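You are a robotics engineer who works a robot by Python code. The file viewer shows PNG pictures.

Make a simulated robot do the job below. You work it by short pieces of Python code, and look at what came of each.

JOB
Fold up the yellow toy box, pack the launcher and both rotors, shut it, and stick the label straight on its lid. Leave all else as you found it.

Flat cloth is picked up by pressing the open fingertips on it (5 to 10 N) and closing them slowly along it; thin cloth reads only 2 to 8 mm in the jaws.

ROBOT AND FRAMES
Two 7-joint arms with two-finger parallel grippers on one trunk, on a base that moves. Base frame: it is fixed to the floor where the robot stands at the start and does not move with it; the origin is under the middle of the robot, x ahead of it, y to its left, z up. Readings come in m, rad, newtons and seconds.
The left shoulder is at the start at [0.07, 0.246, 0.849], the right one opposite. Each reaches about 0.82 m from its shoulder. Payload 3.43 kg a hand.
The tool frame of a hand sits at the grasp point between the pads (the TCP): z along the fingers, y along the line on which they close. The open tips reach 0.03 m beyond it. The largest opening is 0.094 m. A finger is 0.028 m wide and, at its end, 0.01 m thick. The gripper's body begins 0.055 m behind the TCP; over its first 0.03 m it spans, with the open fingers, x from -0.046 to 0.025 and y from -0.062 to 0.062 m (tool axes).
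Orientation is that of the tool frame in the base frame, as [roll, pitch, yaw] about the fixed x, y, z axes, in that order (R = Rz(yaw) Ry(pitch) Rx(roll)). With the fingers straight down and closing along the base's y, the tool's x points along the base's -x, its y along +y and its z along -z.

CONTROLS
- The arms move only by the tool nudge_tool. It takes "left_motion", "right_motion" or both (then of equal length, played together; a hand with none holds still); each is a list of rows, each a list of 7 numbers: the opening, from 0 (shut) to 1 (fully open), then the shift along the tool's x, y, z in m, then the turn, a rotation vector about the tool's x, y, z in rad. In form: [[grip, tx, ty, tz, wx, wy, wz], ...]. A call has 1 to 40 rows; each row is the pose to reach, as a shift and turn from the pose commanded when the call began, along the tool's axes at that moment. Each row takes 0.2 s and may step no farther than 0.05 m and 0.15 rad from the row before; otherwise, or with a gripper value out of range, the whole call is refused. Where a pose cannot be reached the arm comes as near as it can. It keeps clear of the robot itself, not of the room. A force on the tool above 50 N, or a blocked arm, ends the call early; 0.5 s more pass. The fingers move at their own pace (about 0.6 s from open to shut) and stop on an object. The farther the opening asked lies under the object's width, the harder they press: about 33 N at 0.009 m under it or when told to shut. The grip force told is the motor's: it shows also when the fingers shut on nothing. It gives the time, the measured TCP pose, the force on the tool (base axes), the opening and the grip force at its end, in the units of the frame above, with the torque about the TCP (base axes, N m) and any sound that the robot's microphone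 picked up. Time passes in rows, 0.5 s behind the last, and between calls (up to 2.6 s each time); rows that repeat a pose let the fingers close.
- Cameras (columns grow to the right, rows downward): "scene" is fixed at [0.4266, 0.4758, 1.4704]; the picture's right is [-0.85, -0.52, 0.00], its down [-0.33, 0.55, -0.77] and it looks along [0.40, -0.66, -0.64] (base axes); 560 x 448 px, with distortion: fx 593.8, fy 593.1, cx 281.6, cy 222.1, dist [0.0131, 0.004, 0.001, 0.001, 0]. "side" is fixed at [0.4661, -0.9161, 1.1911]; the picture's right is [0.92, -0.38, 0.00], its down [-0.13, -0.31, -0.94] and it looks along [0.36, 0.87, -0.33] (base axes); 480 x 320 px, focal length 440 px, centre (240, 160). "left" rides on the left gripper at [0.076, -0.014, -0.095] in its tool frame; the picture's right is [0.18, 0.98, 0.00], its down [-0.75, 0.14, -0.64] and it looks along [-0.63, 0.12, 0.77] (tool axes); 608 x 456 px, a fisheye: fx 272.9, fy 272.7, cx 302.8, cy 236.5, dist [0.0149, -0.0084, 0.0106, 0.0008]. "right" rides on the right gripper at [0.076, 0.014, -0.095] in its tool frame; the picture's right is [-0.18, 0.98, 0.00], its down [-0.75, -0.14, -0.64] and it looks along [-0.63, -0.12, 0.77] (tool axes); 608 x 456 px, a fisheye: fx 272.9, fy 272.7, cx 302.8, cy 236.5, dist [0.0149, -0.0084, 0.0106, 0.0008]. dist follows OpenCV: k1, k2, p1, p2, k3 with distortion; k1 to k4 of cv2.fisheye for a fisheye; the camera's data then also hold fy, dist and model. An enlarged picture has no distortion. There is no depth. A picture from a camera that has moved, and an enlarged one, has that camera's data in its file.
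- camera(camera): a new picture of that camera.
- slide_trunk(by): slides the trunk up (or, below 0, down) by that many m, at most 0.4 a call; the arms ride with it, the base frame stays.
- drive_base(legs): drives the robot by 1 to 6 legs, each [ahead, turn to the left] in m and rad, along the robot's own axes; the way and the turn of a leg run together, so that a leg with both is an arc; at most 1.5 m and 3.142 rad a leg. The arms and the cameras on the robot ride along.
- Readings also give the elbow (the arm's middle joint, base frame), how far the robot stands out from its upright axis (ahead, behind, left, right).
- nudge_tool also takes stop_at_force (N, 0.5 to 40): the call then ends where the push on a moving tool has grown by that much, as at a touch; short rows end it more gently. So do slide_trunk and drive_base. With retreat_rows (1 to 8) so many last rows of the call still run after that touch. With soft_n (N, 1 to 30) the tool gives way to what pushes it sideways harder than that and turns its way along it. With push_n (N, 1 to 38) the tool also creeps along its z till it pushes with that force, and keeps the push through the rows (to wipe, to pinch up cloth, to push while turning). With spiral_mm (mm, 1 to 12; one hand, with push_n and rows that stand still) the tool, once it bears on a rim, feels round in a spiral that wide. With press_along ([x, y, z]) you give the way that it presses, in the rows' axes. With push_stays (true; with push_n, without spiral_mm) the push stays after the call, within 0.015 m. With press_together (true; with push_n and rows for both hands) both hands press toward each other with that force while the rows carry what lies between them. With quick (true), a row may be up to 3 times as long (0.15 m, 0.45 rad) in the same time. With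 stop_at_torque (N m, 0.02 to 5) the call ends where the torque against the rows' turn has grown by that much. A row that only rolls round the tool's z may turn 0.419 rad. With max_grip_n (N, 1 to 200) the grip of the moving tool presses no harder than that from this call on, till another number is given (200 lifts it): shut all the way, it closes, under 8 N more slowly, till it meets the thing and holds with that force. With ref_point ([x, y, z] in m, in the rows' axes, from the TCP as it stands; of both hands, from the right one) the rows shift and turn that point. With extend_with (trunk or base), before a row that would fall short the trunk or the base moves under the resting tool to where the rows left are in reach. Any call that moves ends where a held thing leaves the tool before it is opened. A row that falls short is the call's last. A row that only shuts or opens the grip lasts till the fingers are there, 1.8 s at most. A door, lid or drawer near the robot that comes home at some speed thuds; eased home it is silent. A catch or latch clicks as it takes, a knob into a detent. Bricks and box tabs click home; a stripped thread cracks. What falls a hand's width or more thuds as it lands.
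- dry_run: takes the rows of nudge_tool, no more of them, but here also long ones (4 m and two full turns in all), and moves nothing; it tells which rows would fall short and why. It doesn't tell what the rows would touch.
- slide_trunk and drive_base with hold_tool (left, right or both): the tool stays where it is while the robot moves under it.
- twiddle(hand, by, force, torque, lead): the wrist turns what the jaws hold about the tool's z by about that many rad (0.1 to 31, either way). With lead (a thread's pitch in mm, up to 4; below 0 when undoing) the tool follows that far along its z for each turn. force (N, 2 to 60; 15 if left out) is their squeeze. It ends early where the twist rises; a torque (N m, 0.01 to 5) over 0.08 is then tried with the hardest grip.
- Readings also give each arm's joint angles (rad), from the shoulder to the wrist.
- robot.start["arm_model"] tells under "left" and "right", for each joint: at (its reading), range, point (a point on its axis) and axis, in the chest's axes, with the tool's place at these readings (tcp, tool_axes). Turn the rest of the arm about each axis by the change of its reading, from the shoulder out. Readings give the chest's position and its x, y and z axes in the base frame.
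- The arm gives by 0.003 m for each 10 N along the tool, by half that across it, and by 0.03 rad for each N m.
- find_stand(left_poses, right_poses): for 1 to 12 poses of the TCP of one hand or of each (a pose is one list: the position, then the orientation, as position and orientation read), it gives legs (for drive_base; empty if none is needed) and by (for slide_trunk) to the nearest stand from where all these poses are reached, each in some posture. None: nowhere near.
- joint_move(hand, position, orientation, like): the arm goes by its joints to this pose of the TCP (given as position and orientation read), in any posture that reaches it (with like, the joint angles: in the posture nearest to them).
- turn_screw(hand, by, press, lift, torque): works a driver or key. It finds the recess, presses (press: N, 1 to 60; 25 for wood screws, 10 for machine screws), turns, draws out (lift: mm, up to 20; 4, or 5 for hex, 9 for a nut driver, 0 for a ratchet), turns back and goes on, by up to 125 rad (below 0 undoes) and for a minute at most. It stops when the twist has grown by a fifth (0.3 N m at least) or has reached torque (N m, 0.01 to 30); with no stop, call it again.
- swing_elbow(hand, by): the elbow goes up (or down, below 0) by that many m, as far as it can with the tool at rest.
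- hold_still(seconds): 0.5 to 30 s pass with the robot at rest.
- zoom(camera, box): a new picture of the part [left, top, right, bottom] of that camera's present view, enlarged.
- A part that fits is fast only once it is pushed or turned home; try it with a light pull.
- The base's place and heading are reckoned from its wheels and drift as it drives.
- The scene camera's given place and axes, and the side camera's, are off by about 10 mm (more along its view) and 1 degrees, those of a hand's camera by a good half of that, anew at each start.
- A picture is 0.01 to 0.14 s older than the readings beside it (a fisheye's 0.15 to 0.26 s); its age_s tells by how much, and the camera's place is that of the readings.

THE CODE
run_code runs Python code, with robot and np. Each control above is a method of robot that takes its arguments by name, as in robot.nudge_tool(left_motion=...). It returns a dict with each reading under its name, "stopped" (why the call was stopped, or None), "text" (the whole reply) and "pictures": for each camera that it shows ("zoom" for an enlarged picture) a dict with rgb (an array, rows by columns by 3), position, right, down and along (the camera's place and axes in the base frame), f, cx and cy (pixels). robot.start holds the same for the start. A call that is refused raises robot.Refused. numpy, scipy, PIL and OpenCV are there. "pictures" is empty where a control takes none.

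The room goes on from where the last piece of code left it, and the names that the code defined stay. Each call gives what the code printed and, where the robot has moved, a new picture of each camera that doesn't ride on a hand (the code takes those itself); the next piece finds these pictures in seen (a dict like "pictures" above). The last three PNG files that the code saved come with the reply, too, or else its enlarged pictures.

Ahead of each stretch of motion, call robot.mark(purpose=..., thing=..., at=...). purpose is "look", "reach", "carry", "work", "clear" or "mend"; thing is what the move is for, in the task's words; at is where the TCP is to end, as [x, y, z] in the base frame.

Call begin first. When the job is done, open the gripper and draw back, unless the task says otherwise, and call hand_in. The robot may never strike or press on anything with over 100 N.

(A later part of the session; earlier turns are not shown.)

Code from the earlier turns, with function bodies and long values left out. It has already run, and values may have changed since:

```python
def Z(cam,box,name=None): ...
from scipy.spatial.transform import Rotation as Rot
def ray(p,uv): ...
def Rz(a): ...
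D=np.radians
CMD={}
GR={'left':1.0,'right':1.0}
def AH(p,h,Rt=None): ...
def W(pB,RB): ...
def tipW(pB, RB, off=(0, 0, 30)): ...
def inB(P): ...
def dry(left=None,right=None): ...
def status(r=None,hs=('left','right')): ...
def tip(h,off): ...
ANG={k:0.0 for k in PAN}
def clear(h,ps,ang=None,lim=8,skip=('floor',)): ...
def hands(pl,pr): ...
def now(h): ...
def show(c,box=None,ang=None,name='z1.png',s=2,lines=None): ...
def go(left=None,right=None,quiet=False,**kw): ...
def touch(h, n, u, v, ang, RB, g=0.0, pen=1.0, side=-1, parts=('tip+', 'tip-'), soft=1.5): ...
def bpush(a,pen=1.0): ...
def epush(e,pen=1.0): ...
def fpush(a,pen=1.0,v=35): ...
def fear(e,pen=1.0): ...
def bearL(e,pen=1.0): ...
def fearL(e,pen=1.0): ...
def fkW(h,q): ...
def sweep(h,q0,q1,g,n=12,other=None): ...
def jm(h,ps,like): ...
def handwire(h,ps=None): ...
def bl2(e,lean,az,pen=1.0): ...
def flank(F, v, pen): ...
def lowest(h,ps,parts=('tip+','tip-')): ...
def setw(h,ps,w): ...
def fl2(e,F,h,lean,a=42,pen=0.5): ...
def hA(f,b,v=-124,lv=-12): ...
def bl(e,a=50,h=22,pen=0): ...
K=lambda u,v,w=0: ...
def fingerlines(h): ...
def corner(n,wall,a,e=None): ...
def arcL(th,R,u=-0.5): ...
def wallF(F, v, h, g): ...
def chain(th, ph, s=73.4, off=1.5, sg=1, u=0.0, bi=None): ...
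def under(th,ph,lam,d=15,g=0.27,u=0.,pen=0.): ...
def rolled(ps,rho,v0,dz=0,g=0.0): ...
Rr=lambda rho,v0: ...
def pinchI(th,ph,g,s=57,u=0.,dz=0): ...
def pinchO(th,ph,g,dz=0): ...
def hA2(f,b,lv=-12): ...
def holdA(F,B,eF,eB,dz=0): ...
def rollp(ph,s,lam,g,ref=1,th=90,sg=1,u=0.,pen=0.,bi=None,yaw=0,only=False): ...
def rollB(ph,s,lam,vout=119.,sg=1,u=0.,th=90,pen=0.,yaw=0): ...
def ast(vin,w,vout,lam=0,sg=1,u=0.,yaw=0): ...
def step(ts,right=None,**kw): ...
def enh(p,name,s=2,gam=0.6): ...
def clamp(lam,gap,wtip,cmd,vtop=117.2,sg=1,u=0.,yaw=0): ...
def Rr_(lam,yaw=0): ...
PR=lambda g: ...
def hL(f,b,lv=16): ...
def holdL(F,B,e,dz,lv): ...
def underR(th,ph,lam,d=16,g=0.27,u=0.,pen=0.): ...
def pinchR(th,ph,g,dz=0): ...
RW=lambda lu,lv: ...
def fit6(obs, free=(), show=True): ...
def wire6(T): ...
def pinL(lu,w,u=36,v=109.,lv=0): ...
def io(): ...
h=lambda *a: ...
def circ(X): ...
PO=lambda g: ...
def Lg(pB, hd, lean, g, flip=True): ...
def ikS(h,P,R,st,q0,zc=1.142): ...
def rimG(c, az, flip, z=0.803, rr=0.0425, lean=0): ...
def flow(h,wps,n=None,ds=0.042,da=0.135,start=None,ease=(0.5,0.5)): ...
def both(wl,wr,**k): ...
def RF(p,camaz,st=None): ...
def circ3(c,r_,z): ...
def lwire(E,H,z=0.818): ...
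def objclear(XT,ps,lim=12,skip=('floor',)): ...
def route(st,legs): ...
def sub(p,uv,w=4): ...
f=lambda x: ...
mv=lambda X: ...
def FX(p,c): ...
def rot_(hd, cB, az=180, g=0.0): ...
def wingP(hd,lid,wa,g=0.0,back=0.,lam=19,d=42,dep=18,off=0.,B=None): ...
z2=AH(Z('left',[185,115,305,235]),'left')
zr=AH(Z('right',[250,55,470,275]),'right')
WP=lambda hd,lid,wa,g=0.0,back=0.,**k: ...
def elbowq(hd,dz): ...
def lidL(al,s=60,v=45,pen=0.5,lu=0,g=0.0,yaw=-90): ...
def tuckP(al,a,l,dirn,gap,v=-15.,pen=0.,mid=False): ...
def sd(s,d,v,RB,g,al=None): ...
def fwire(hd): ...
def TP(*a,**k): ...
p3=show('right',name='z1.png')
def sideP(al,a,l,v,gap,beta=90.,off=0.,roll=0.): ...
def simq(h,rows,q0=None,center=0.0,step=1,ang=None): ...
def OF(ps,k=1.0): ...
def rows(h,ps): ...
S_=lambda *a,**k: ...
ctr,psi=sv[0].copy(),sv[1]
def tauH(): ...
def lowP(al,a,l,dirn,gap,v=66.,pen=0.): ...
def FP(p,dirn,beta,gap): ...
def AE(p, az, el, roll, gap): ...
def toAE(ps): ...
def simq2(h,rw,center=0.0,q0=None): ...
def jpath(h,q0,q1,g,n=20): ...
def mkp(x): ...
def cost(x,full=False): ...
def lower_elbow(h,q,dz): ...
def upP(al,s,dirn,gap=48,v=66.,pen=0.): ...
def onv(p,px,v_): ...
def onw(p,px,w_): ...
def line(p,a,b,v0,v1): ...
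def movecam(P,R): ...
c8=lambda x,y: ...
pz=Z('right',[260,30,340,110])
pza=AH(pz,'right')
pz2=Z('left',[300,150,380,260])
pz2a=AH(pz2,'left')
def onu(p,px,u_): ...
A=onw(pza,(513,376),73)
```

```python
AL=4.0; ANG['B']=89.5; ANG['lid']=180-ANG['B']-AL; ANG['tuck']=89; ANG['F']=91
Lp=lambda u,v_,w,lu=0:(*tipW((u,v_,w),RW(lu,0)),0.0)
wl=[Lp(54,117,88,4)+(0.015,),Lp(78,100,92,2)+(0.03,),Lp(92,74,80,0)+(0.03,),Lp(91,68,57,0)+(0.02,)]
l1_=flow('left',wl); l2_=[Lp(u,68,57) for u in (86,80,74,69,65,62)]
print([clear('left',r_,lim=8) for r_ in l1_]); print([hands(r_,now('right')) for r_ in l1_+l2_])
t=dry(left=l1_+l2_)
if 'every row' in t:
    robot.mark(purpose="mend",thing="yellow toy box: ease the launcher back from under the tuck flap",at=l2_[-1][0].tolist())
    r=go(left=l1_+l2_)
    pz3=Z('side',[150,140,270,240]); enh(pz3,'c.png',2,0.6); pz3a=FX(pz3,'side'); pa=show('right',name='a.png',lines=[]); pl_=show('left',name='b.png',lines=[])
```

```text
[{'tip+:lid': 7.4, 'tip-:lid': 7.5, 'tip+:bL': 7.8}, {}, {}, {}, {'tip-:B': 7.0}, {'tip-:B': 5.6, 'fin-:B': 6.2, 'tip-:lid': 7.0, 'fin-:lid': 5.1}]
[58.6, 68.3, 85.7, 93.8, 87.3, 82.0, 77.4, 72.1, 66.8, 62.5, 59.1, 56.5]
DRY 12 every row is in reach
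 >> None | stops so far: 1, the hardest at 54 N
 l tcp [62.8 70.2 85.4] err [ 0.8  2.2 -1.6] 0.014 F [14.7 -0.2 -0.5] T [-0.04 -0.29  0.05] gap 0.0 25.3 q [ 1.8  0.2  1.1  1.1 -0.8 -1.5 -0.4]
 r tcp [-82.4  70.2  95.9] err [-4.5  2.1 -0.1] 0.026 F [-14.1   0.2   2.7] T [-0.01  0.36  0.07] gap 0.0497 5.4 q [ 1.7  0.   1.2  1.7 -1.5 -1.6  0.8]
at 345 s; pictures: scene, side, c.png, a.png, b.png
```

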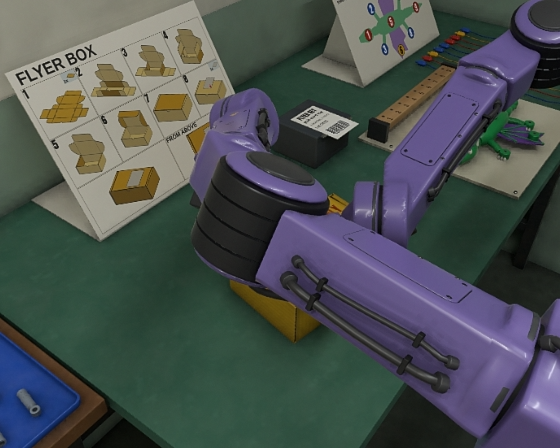

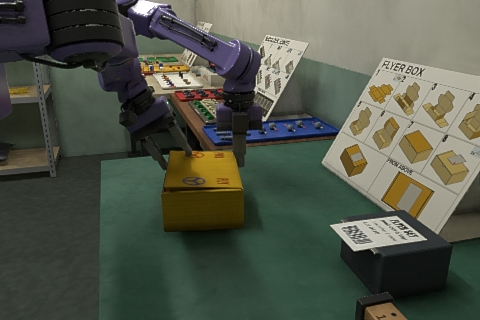

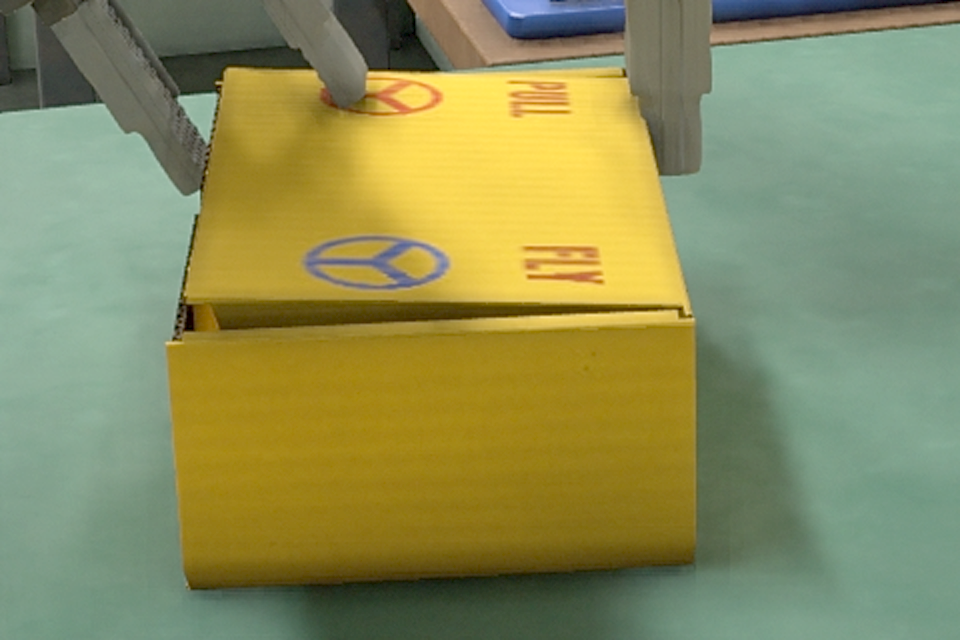

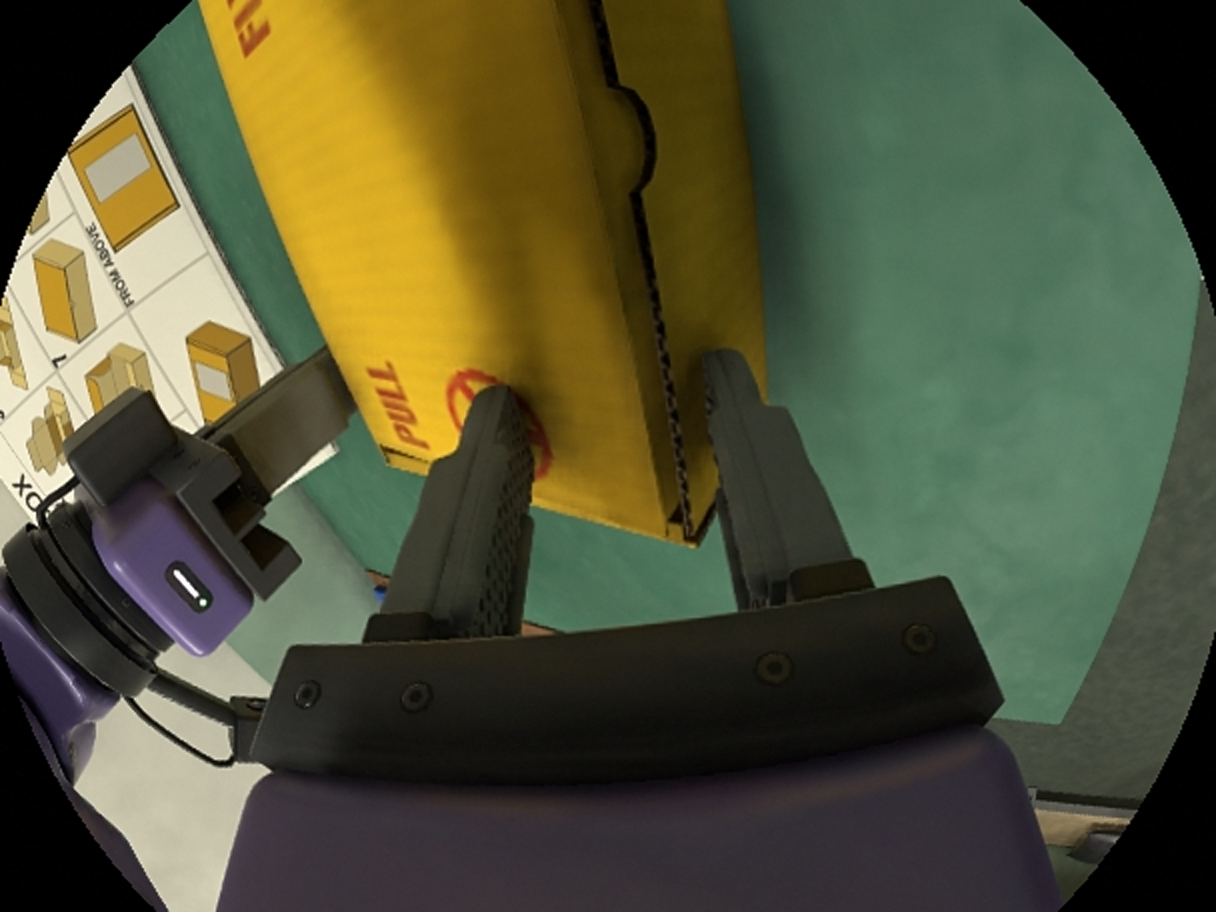

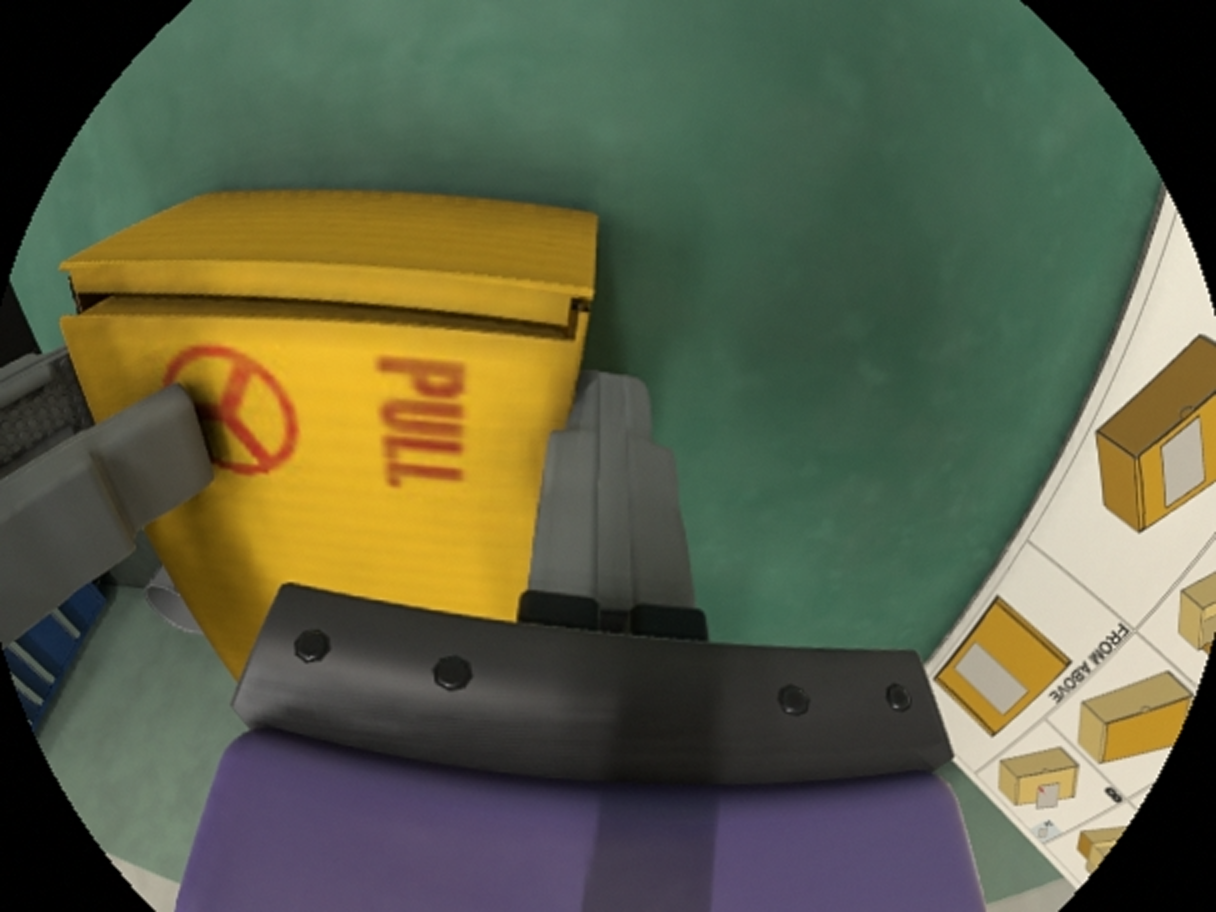

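```python
pz2=Z('left',[22,122,66,166]); enh(pz2,'b.png',2,0.45); pz2a=AH(pz2,'left')
pz3=Z('side',[158,177,188,207]); enh(pz3,'c.png',2,0.5); pz3a=FX(pz3,'side')
pz=Z('right',[312,236,358,282]); enh(pz,'a.png',2,0.45); pza=AH(pz,'right')
```

```text
at 345 s; pictures: b.png, c.png, a.png
```

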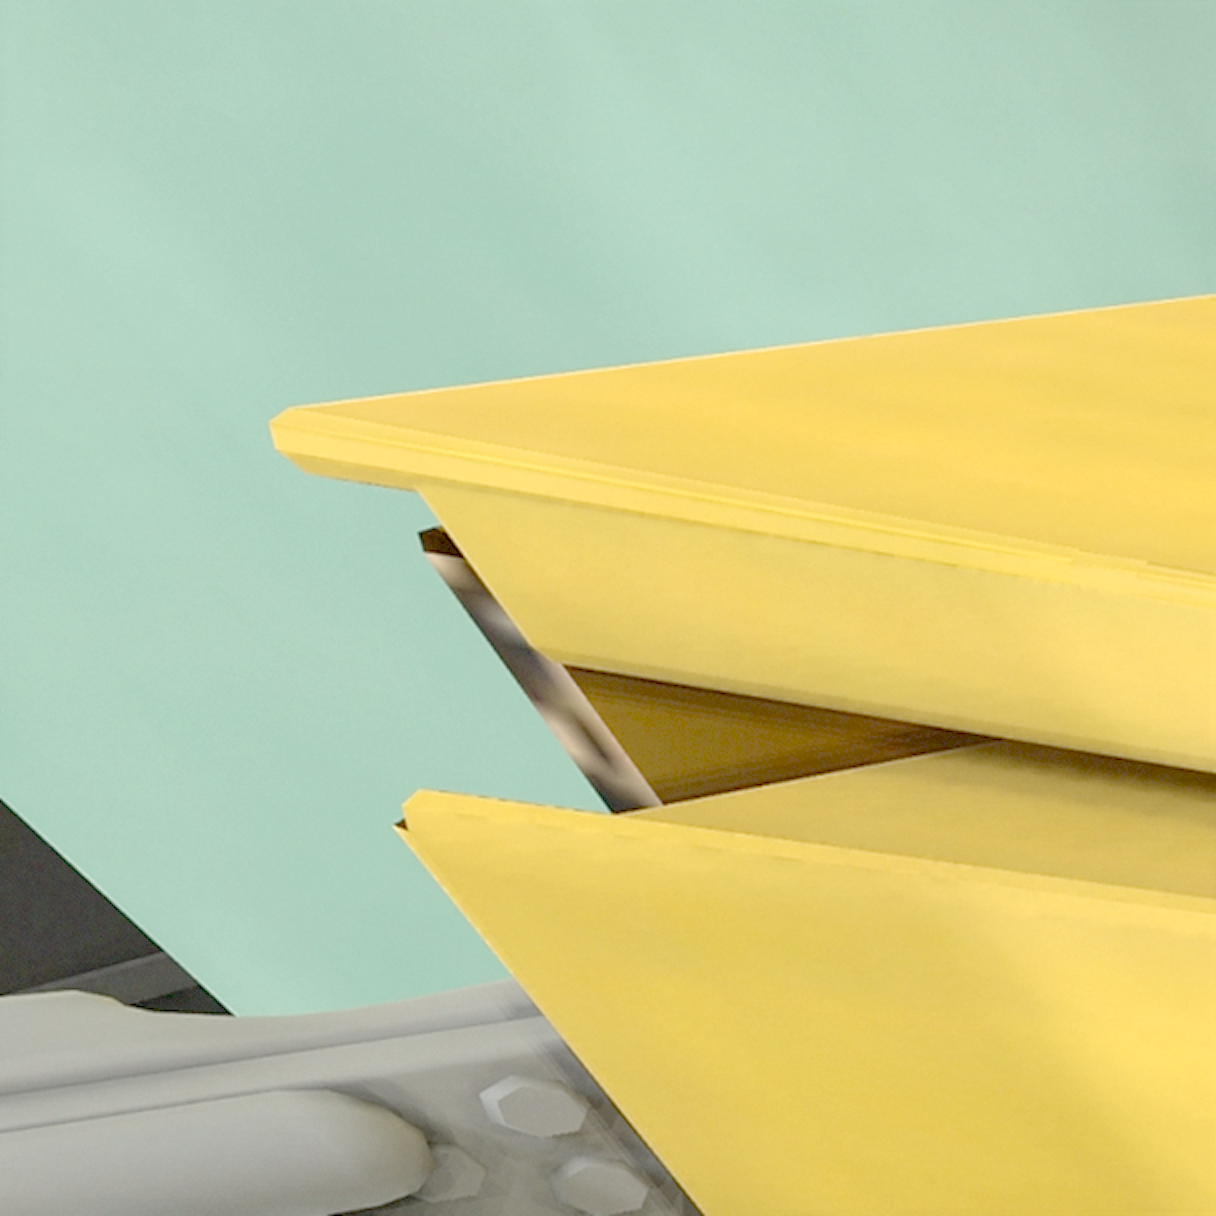

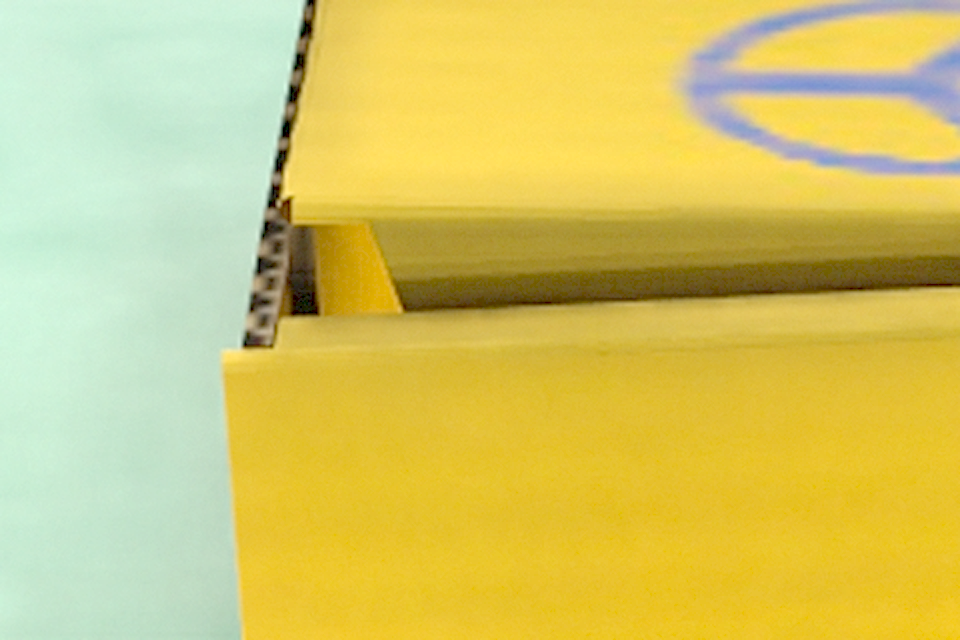

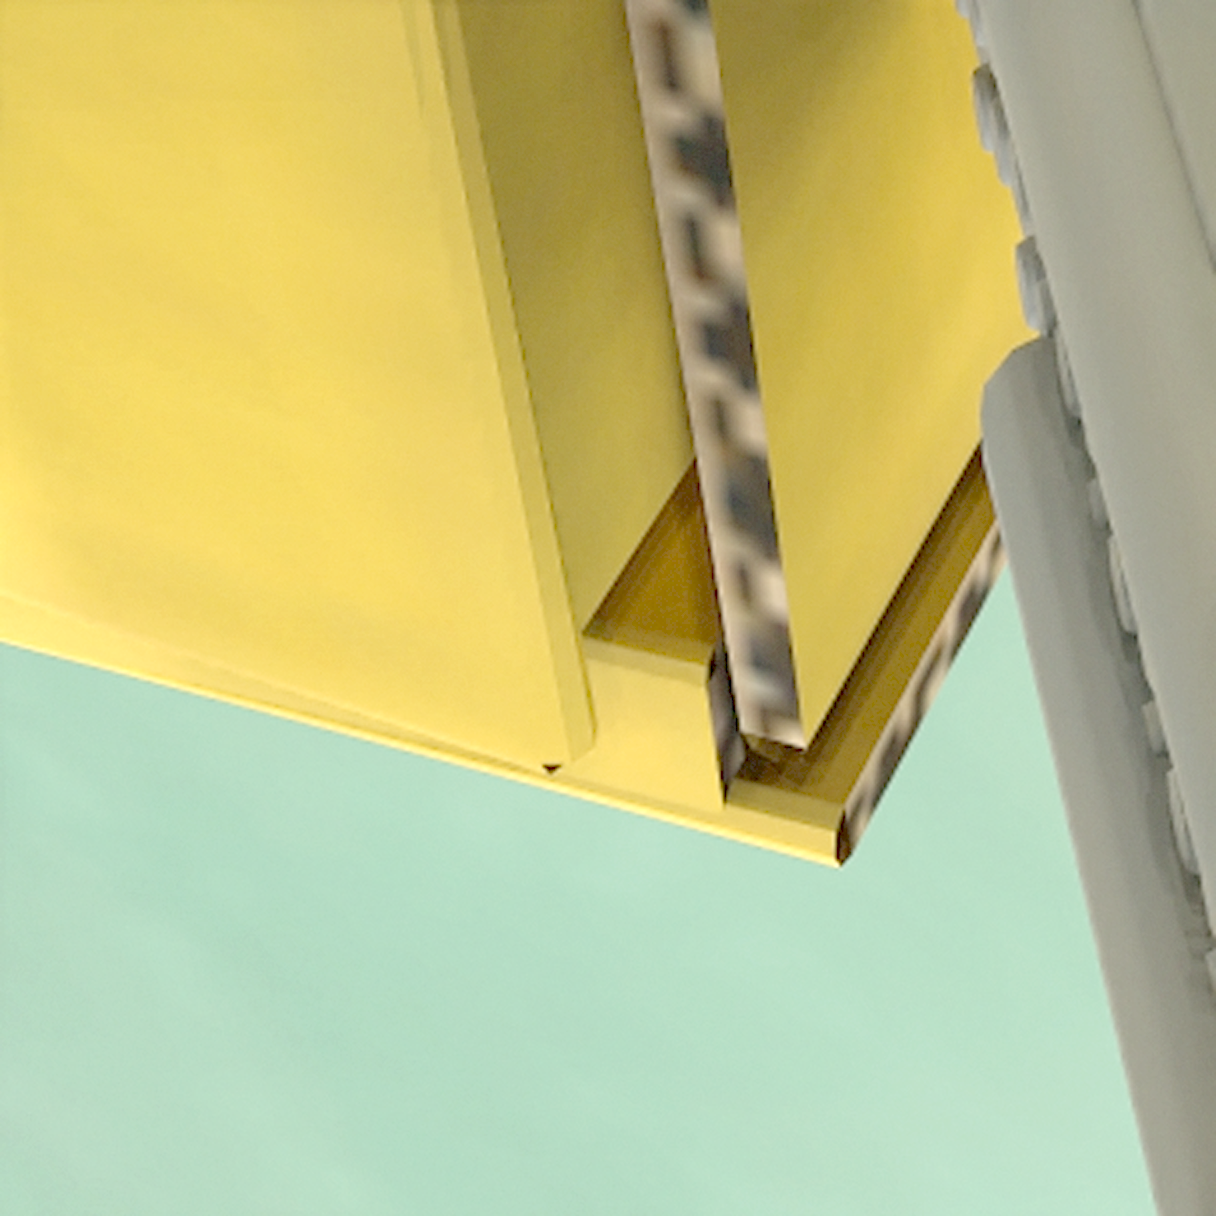

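```python
pz4=Z('left',[272,135,312,175]); enh(pz4,'b.png',2,0.5); pz4a=AH(pz4,'left')
pz5=Z('side',[222,177,252,207]); enh(pz5,'c.png',2,0.5)
print('right outer',line(pza,(582,636),(696,458),95,94.6)); print('front wall edge',line(pza,(806,748),(982,440),108.7,108.7)); print('side wall edge',line(pza,(850,858),(1003,560),115,115))
print('wall top inner',onw(pza,(740,735),73),onw(pza,(628,0),73),onw(pza,(696,458),73),'lid corner',onv(pza,(552,768),100.5))
print('left lid corner',onv(pz2a,(410,815),100.5),'wall',onw(pz2a,(662,803),73))
```

```text
right outer (array([-84.5,  95. ,  76.6]), array([-84.9,  94.6,  67.8]), -2.6)
front wall edge (array([-87.7, 108.7,  67.5]), array([-87.9, 108.7,  50.3]), -0.7)
side wall edge (array([-88.7, 115. ,  66.9]), array([-88.5, 115. ,  50.4]), 0.7)
wall top inner [-88.  102.3  73. ] [-87.4  69.9  73. ] [-87.7  89.1  73. ] lid corner [-83.4 100.5  78.1]
left lid corner [-79.4 100.5  87.7] wall [-88.1  95.1  73. ]
at 345 s; pictures: b.png, c.png
```

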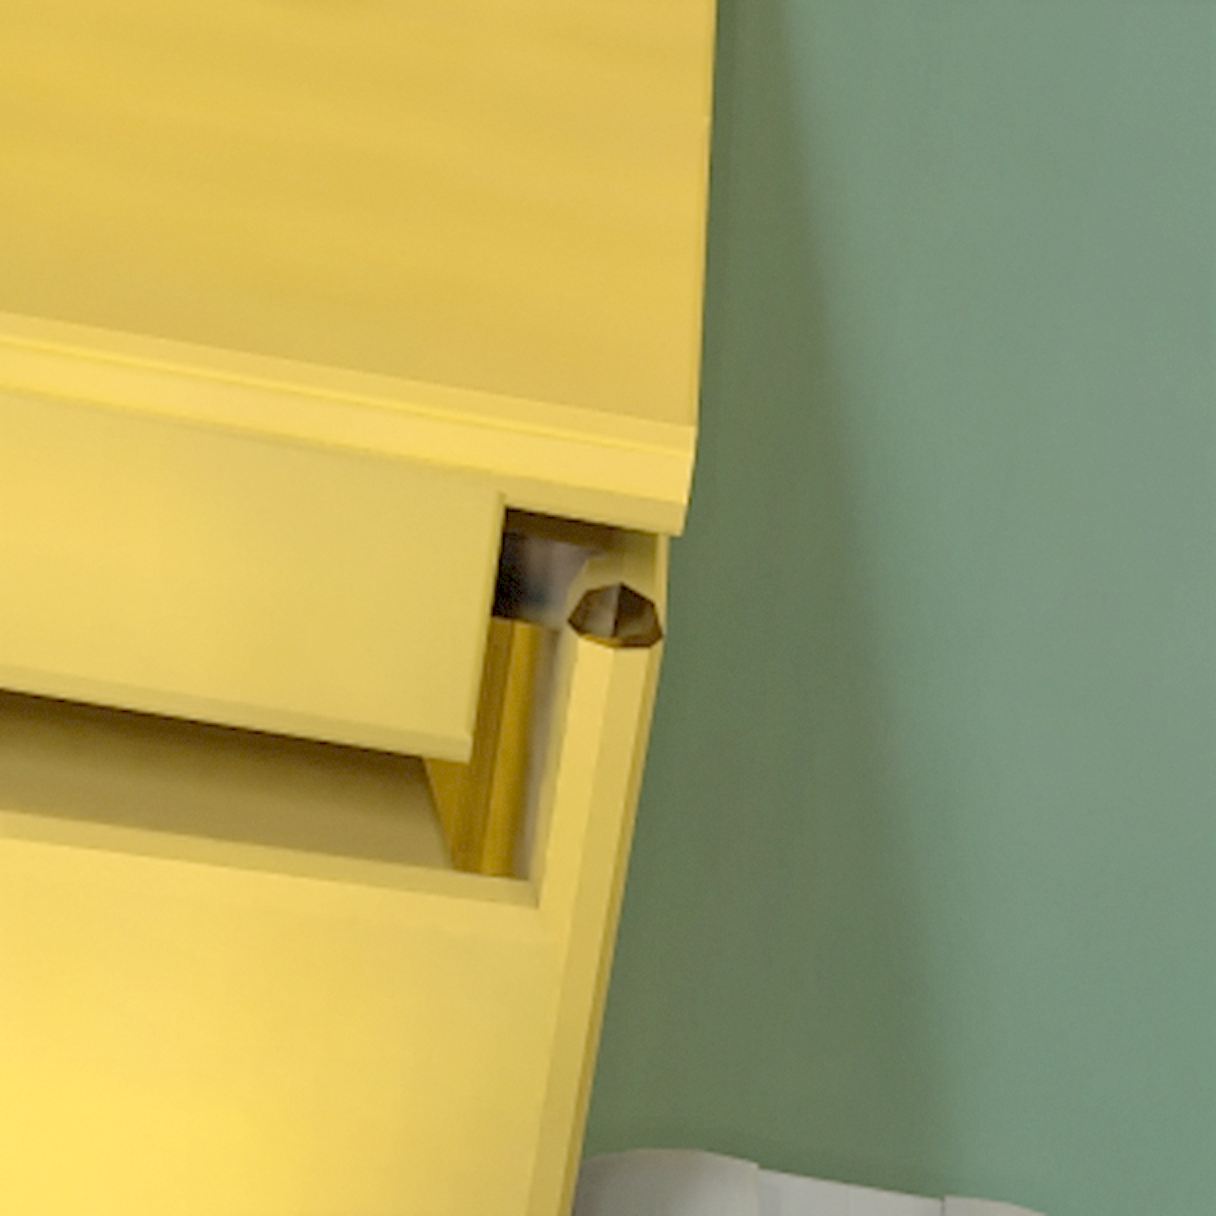

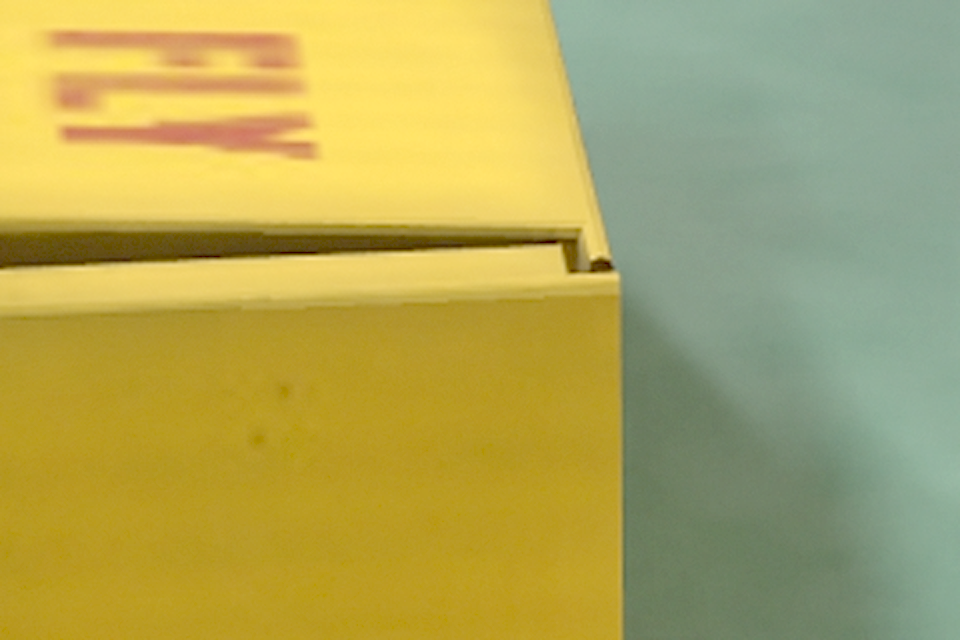

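```python
l2_=[Lp(u,68,57) for u in (59.5,57,55)]
r=go(left=l2_)
pz4=Z('left',[272,135,312,175]); enh(pz4,'b.png',1.2,0.5)
pz3=Z('side',[157,177,187,207]); enh(pz3,'c.png',2,0.5); pz3a=FX(pz3,'side')
pz=Z('right',[312,236,358,282]); enh(pz,'a.png',2,0.45); pza=AH(pz,'right')
```

```text
>> None | stops so far: 1, the hardest at 54 N
 l tcp [59.7 69.8 85.4] err [ 4.7  1.8 -1.6] 0.018 F [19.9 -0.4 -0.5] T [ 0.02 -0.35  0.  ] gap 0.0 25.5 q [ 1.8  0.2  1.1  1.2 -0.8 -1.4 -0.4]
 r tcp [-85.2  67.8  95.1] err [-7.3 -0.2 -0.9] 0.039 F [-20.6  -0.1   3.4] T [-0.06  0.6   0.08] gap 0.0502 8.5 q [ 1.7  0.   1.3  1.7 -1.5 -1.6  0.8]
at 346 s; pictures: scene, side, b.png, c.png, a.png
```

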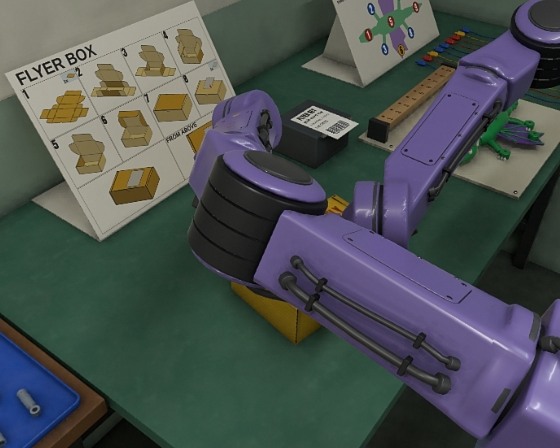

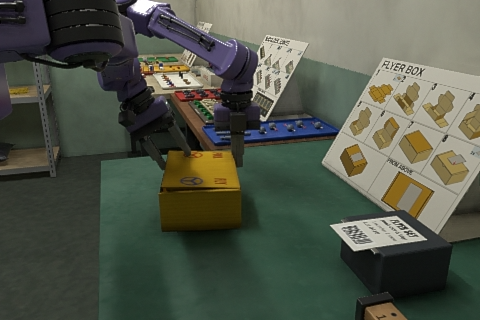

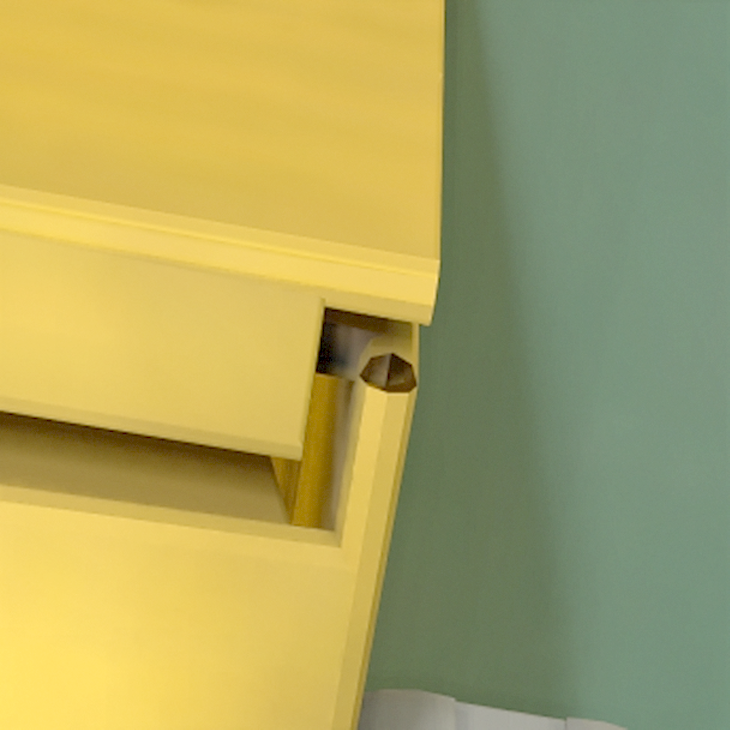

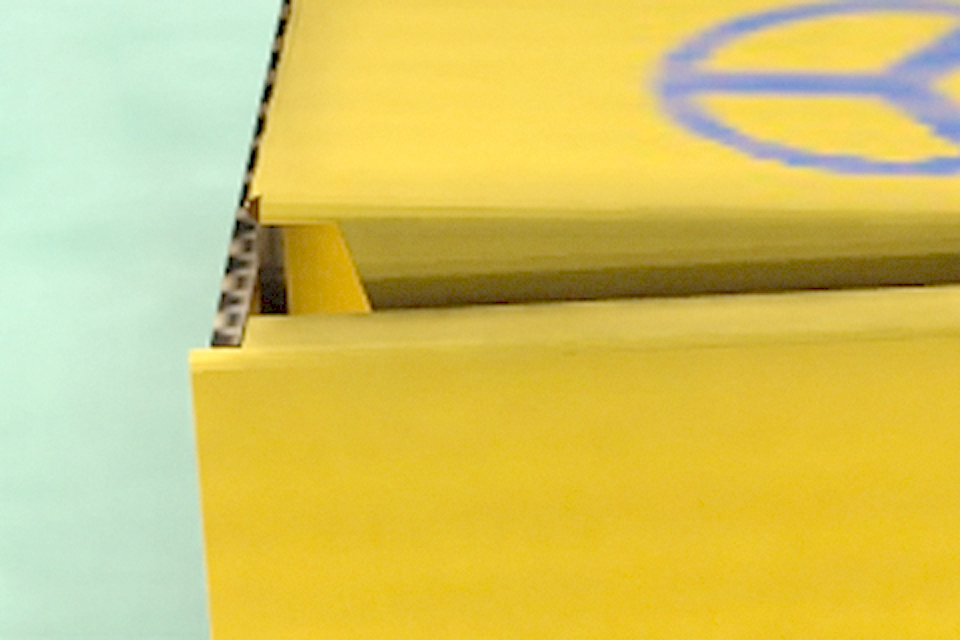

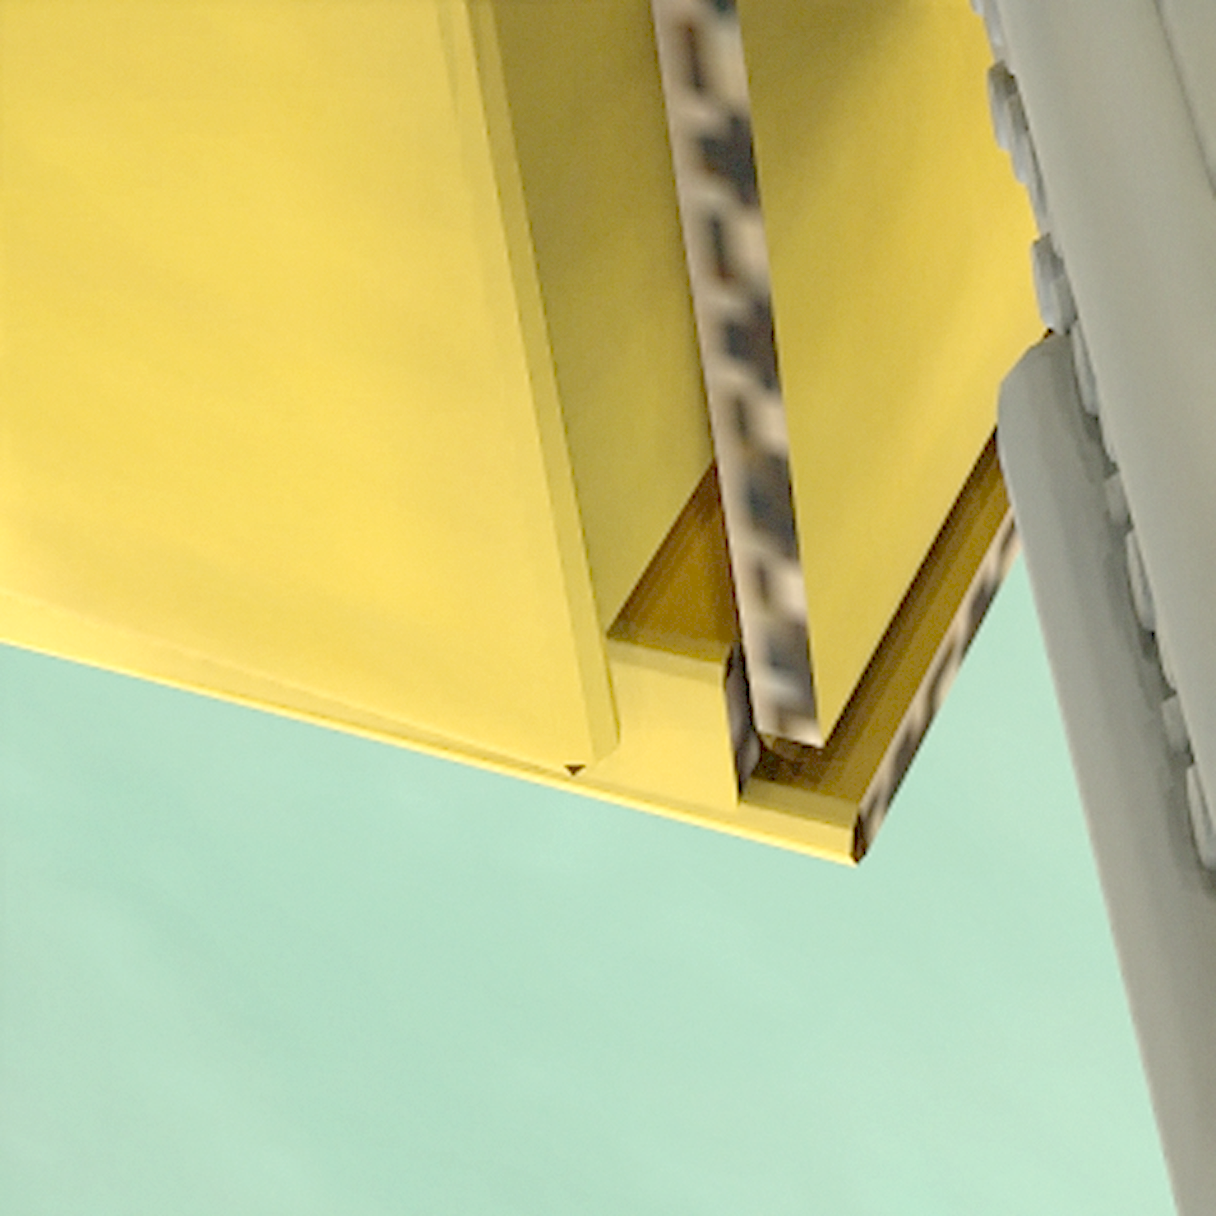

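```python
PV=np.array([51.3,0,-1.5]); HG=np.array([49.5,0,72.8])
def Ry_(d): return Rot.from_rotvec([0,D(d),0]).as_matrix()
def toB(ps): return inB(ps[0]),Rz(psi).T@ps[1]
L0=toB(CMD['left']); R0=toB(CMD['right']); LC=R0[0]+R0[1]@np.array([0,24,30.])
def tilt(th,rel=0.,lag=0.,lean=0.,shift=0.):
    M=Ry_(th); S=np.array([shift,0,0]); hg=PV+M@(HG-PV)
    Ml=Ry_(lean); pl_=hg+Ml@(L0[0]+[rel,0,0]-HG)+S
    Mr=Ry_(-lag); pr_=LC+Mr@(R0[0]-LC)
    return (*W(pl_,Ml@L0[1]),0.0),(*W(PV+M@(pr_-PV)+S,M@Mr@R0[1]),GR['right'])
ths=[1,3.5,7,11,15.5,20,24.5,29,33,36.5,39,40]
TT=[tilt(th,rel=min(th,7)/7*3,lag=min(th,11)/11*6,lean=th*0.2,shift=-th*0.4) for th in ths]
for th,(a,b) in zip(ths,TT): print(th,inB(a[0]).round(0),toAE(b),hands(a,b))
t=dry([a for a,b in TT],[b for a,b in TT]); simq('left',[a for a,b in TT],step=4); simq('right',[b for a,b in TT],step=4);
```

```text
1 [56. 68. 87.] (array([-62.,  68.,  72.]), 0, 60, 0) 50.0
3.5 [60. 68. 87.] (array([-60.,  68.,  78.]), 0, 61, 0) 48.7
7 [65. 68. 86.] (array([-56.,  68.,  85.]), 0, 62, 0) 46.6
11 [68. 68. 86.] (array([-52.,  68.,  93.]), 0, 64, 0) 43.0
15.5 [72. 68. 84.] (array([-46.,  68., 100.]), 0, 69, 0) 38.0
20 [76. 68. 83.] (array([-40.,  68., 107.]), 0, 73, 0) 33.2
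24.5 [80. 68. 80.] (array([-33.,  68., 113.]), 0, 78, -1) 28.7
29 [84. 68. 78.] (array([-25.,  68., 119.]), -1, 82, -1) 24.2
33 [87. 68. 75.] (array([-18.,  68., 123.]), -2, 86, -2) 20.1
36.5 [90. 68. 72.] (array([-12.,  68., 126.]), -19, 90, -19) 12.0
39 [91. 68. 70.] (array([ -7.,  68., 128.]), -177, 88, -177) 6.0
40 [92. 68. 69.] (array([ -5.,  68., 129.]), -178, 87, -178) 3.9
DRY 12 left hand would fall short: row 10 (row 10: the arm would meet the other arm; short by 0.004 m and 0.017 rad; another posture of the arm reaches the last pose; with extend_with the robot looks for a place from which the rows are in reach)
right hand would fall short: row 9, 10 (row 9: the arm would meet the other arm; short by 0.01 m and 0.07 rad; the last pose is in reach with the trunk moved by -0.2 m; with extend_with the robot looks for a place from which the rows are in reach)
0 [ 1.76  0.24  1.06  1.16 -0.77 -1.47 -0.42] 0.0001 dq 0.02 el [-200.  261.  376.] wr [ 57.  68. 277.]
4 [ 1.7   0.16  1.09  0.97 -0.69 -1.57 -0.48] 0.0 dq 0.06 el [-193.  238.  361.] wr [ 83.  68. 274.]
8 [ 1.62  0.04  1.11  0.7  -0.6  -1.7  -0.55] 0.0 dq 0.07 el [-189.  204.  336.] wr [109.  68. 264.]
11 [ 1.57 -0.03  1.12  0.55 -0.57 -1.77 -0.59] 0.0001 dq 0.02 el [-190.  185.  323.] wr [118.  68. 258.]
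0 [ 1.72  0.02  1.24  1.7  -1.51 -1.62  0.79] 0.0001 dq 0.02 el [-154. -249.  370.] wr [-173.   68.  262.]
4 [ 1.72  0.06  1.34  1.58 -1.31 -1.64  0.58] 0.0 dq 0.09 el [-153. -259.  373.] wr [-126.   68.  305.]
8 [ 1.67  0.    1.46  1.22 -0.94 -1.79  0.28] 0.0 dq 0.1 el [-154. -244.  362.] wr [-33.  68. 343.]
11 [ 1.65 -0.07  1.49  1.   -0.8  -1.9   0.19] 0.0002 dq 0.04 el [-158. -224.  356.] wr [  7.  68. 349.]
at 346 s; pictures: scene, side
```

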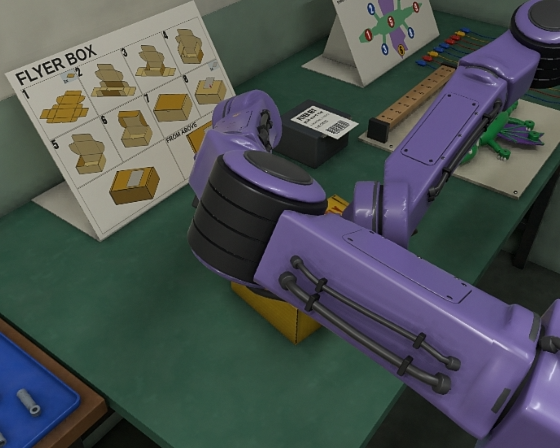

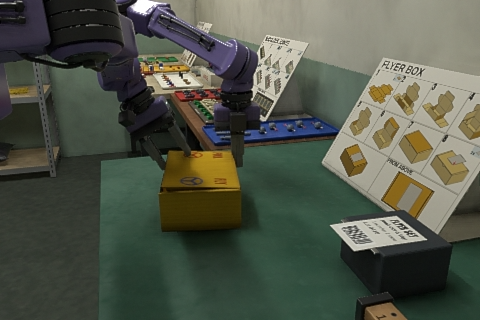

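```python
tl=lambda th,k=1:tilt(th,rel=(min(th,7)/7*2.5 if k else 2.5),lag=min(th,6)+0.72*max(th-6,0),lean=th*0.15,shift=-th*0.55)
TT=[tl(th) for th in ths]
for th,(a,b) in list(zip(ths,TT))[::3]+[(40,TT[-1])]: print(th,inB(a[0]).round(0),toAE(b),hands(a,b))
t=dry([a for a,b in TT],[b for a,b in TT]); simq('left',[a for a,b in TT],step=11); simq('right',[b for a,b in TT],step=11)
if 'every row' in t:
    robot.mark(purpose="mend",thing="yellow toy box: tip it so the launcher slides from under the tuck flap",at=TT[-1][1][0].tolist())
    r=go([a for a,b in TT[:7]],[b for a,b in TT[:7]])
    pz3=Z('side',[140,100,290,240]); enh(pz3,'c.png',2,0.6); pa=show('right',name='a.png',lines=[])
```

```text
1 [56. 68. 87.] (array([-62.,  68.,  73.]), 0, 59, 0) 50.1
11 [66. 68. 86.] (array([-54.,  68.,  94.]), 0, 61, 0) 44.0
24.5 [76. 68. 81.] (array([-38.,  68., 119.]), 0, 64, 0) 31.5
36.5 [83. 68. 73.] (array([-19.,  68., 135.]), 0, 68, 0) 21.9
40 [85. 68. 70.] (array([-13.,  68., 139.]), 0, 69, 0) 18.7
DRY 12 every row is in reach
0 [ 1.76  0.24  1.06  1.16 -0.77 -1.47 -0.42] 0.0001 dq 0.02 el [-200.  261.  377.] wr [ 57.  68. 277.]
11 [ 1.62  0.06  1.1   0.74 -0.62 -1.67 -0.55] 0.0 dq 0.01 el [-189.  209.  337.] wr [105.  68. 259.]
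0 [ 1.72  0.02  1.24  1.71 -1.51 -1.62  0.8 ] 0.0001 dq 0.02 el [-154. -249.  370.] wr [-175.   68.  262.]
11 [ 1.76  0.06  1.4   1.47 -1.23 -1.69  0.47] 0.0 dq 0.01 el [-154. -259.  384.] wr [-93.  68. 344.]
 >> None | stops so far: 1, the hardest at 54 N
 l tcp [79.  69.8 77.1] err [ 3.1  1.8 -3.4] 0.012 F [18.  -1.2 -1.7] T [ 0.01 -0.18  0.25] gap 0.0 25.5 q [ 1.7  0.1  1.1  0.9 -0.7 -1.6 -0.5]
 r tcp [-56.5  69.9 146.4] err [-5.3  1.8  0.7] 0.046 F [-18.1   3.1   4.4] T [-0.03  0.72  0.11] gap 0.0502 6.9 q [ 1.7  0.1  1.4  1.6 -1.3 -1.7  0.6]
at 348 s; pictures: scene, side, c.png, a.png
```

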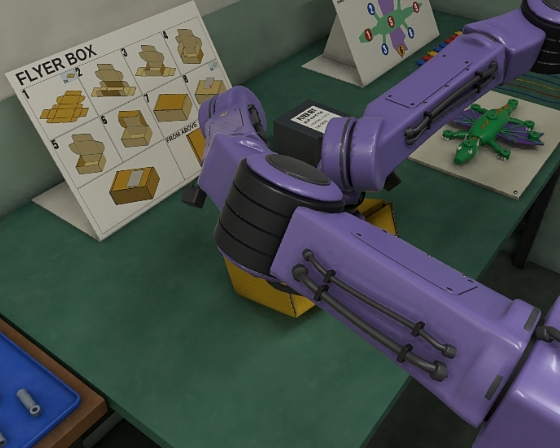

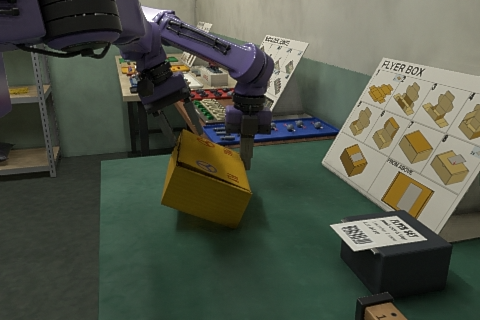

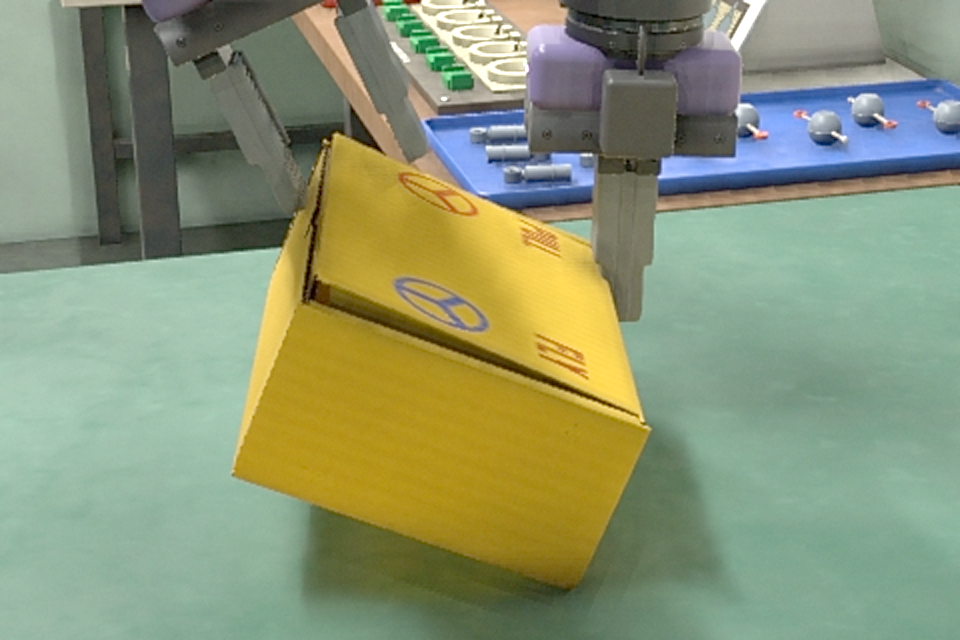

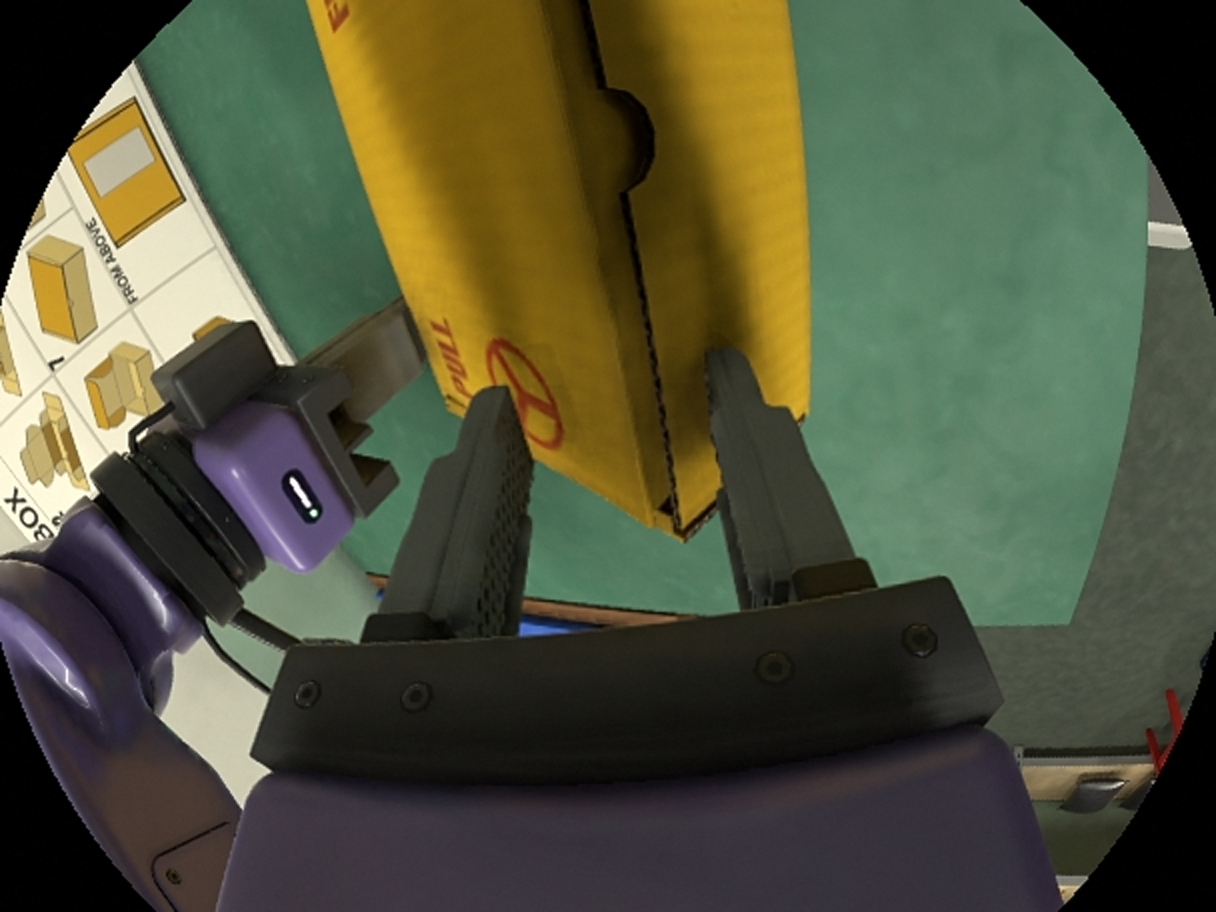

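```python
tl=lambda th,sh,rel=3.5:tilt(th,rel=rel,lag=min(th,6)+0.78*max(th-6,0)-1.1*min(th/24.5,1),lean=th*0.15,shift=sh)
TT=[tl(th,-13) for th in (27,31,35,38,40,40,40)]
print(hands(*TT[-1])); t=dry([a for a,b in TT],[b for a,b in TT])
if 'every row' in t:
    r=go([a for a,b in TT],[b for a,b in TT]); print(r.get('heard'))
    pz3=Z('side',[140,100,290,240]); enh(pz3,'c.png',2,0.6); pa=show('right',name='a.png',lines=[])
```

```text
20.1
DRY 7 every row is in reach
 >> stopped in row 6 (left hand): the arm was blocked (hand on something outside); the commanded pose is now the measured one | stops so far: 2, the hardest at 54 N
 l tcp [93.  70.3 69.4] err [0. 0. 0.] 0.0 F [ 4.2 -0.2 -0.6] T [-0.01 -0.04  0.07] gap 0.0 25.7 q [ 1.6  0.   1.1  0.7 -0.6 -1.7 -0.6]
 r tcp [-28.6  68.8 167.1] err [0. 0. 0.] 0.0 F [-4.9 -0.4  1.8] T [ 0.06  0.21 -0.03] gap 0.0484 2.0 q [ 1.8  0.1  1.4  1.5 -1.2 -1.7  0.5]
None
at 349 s; pictures: scene, side, c.png, a.png
```

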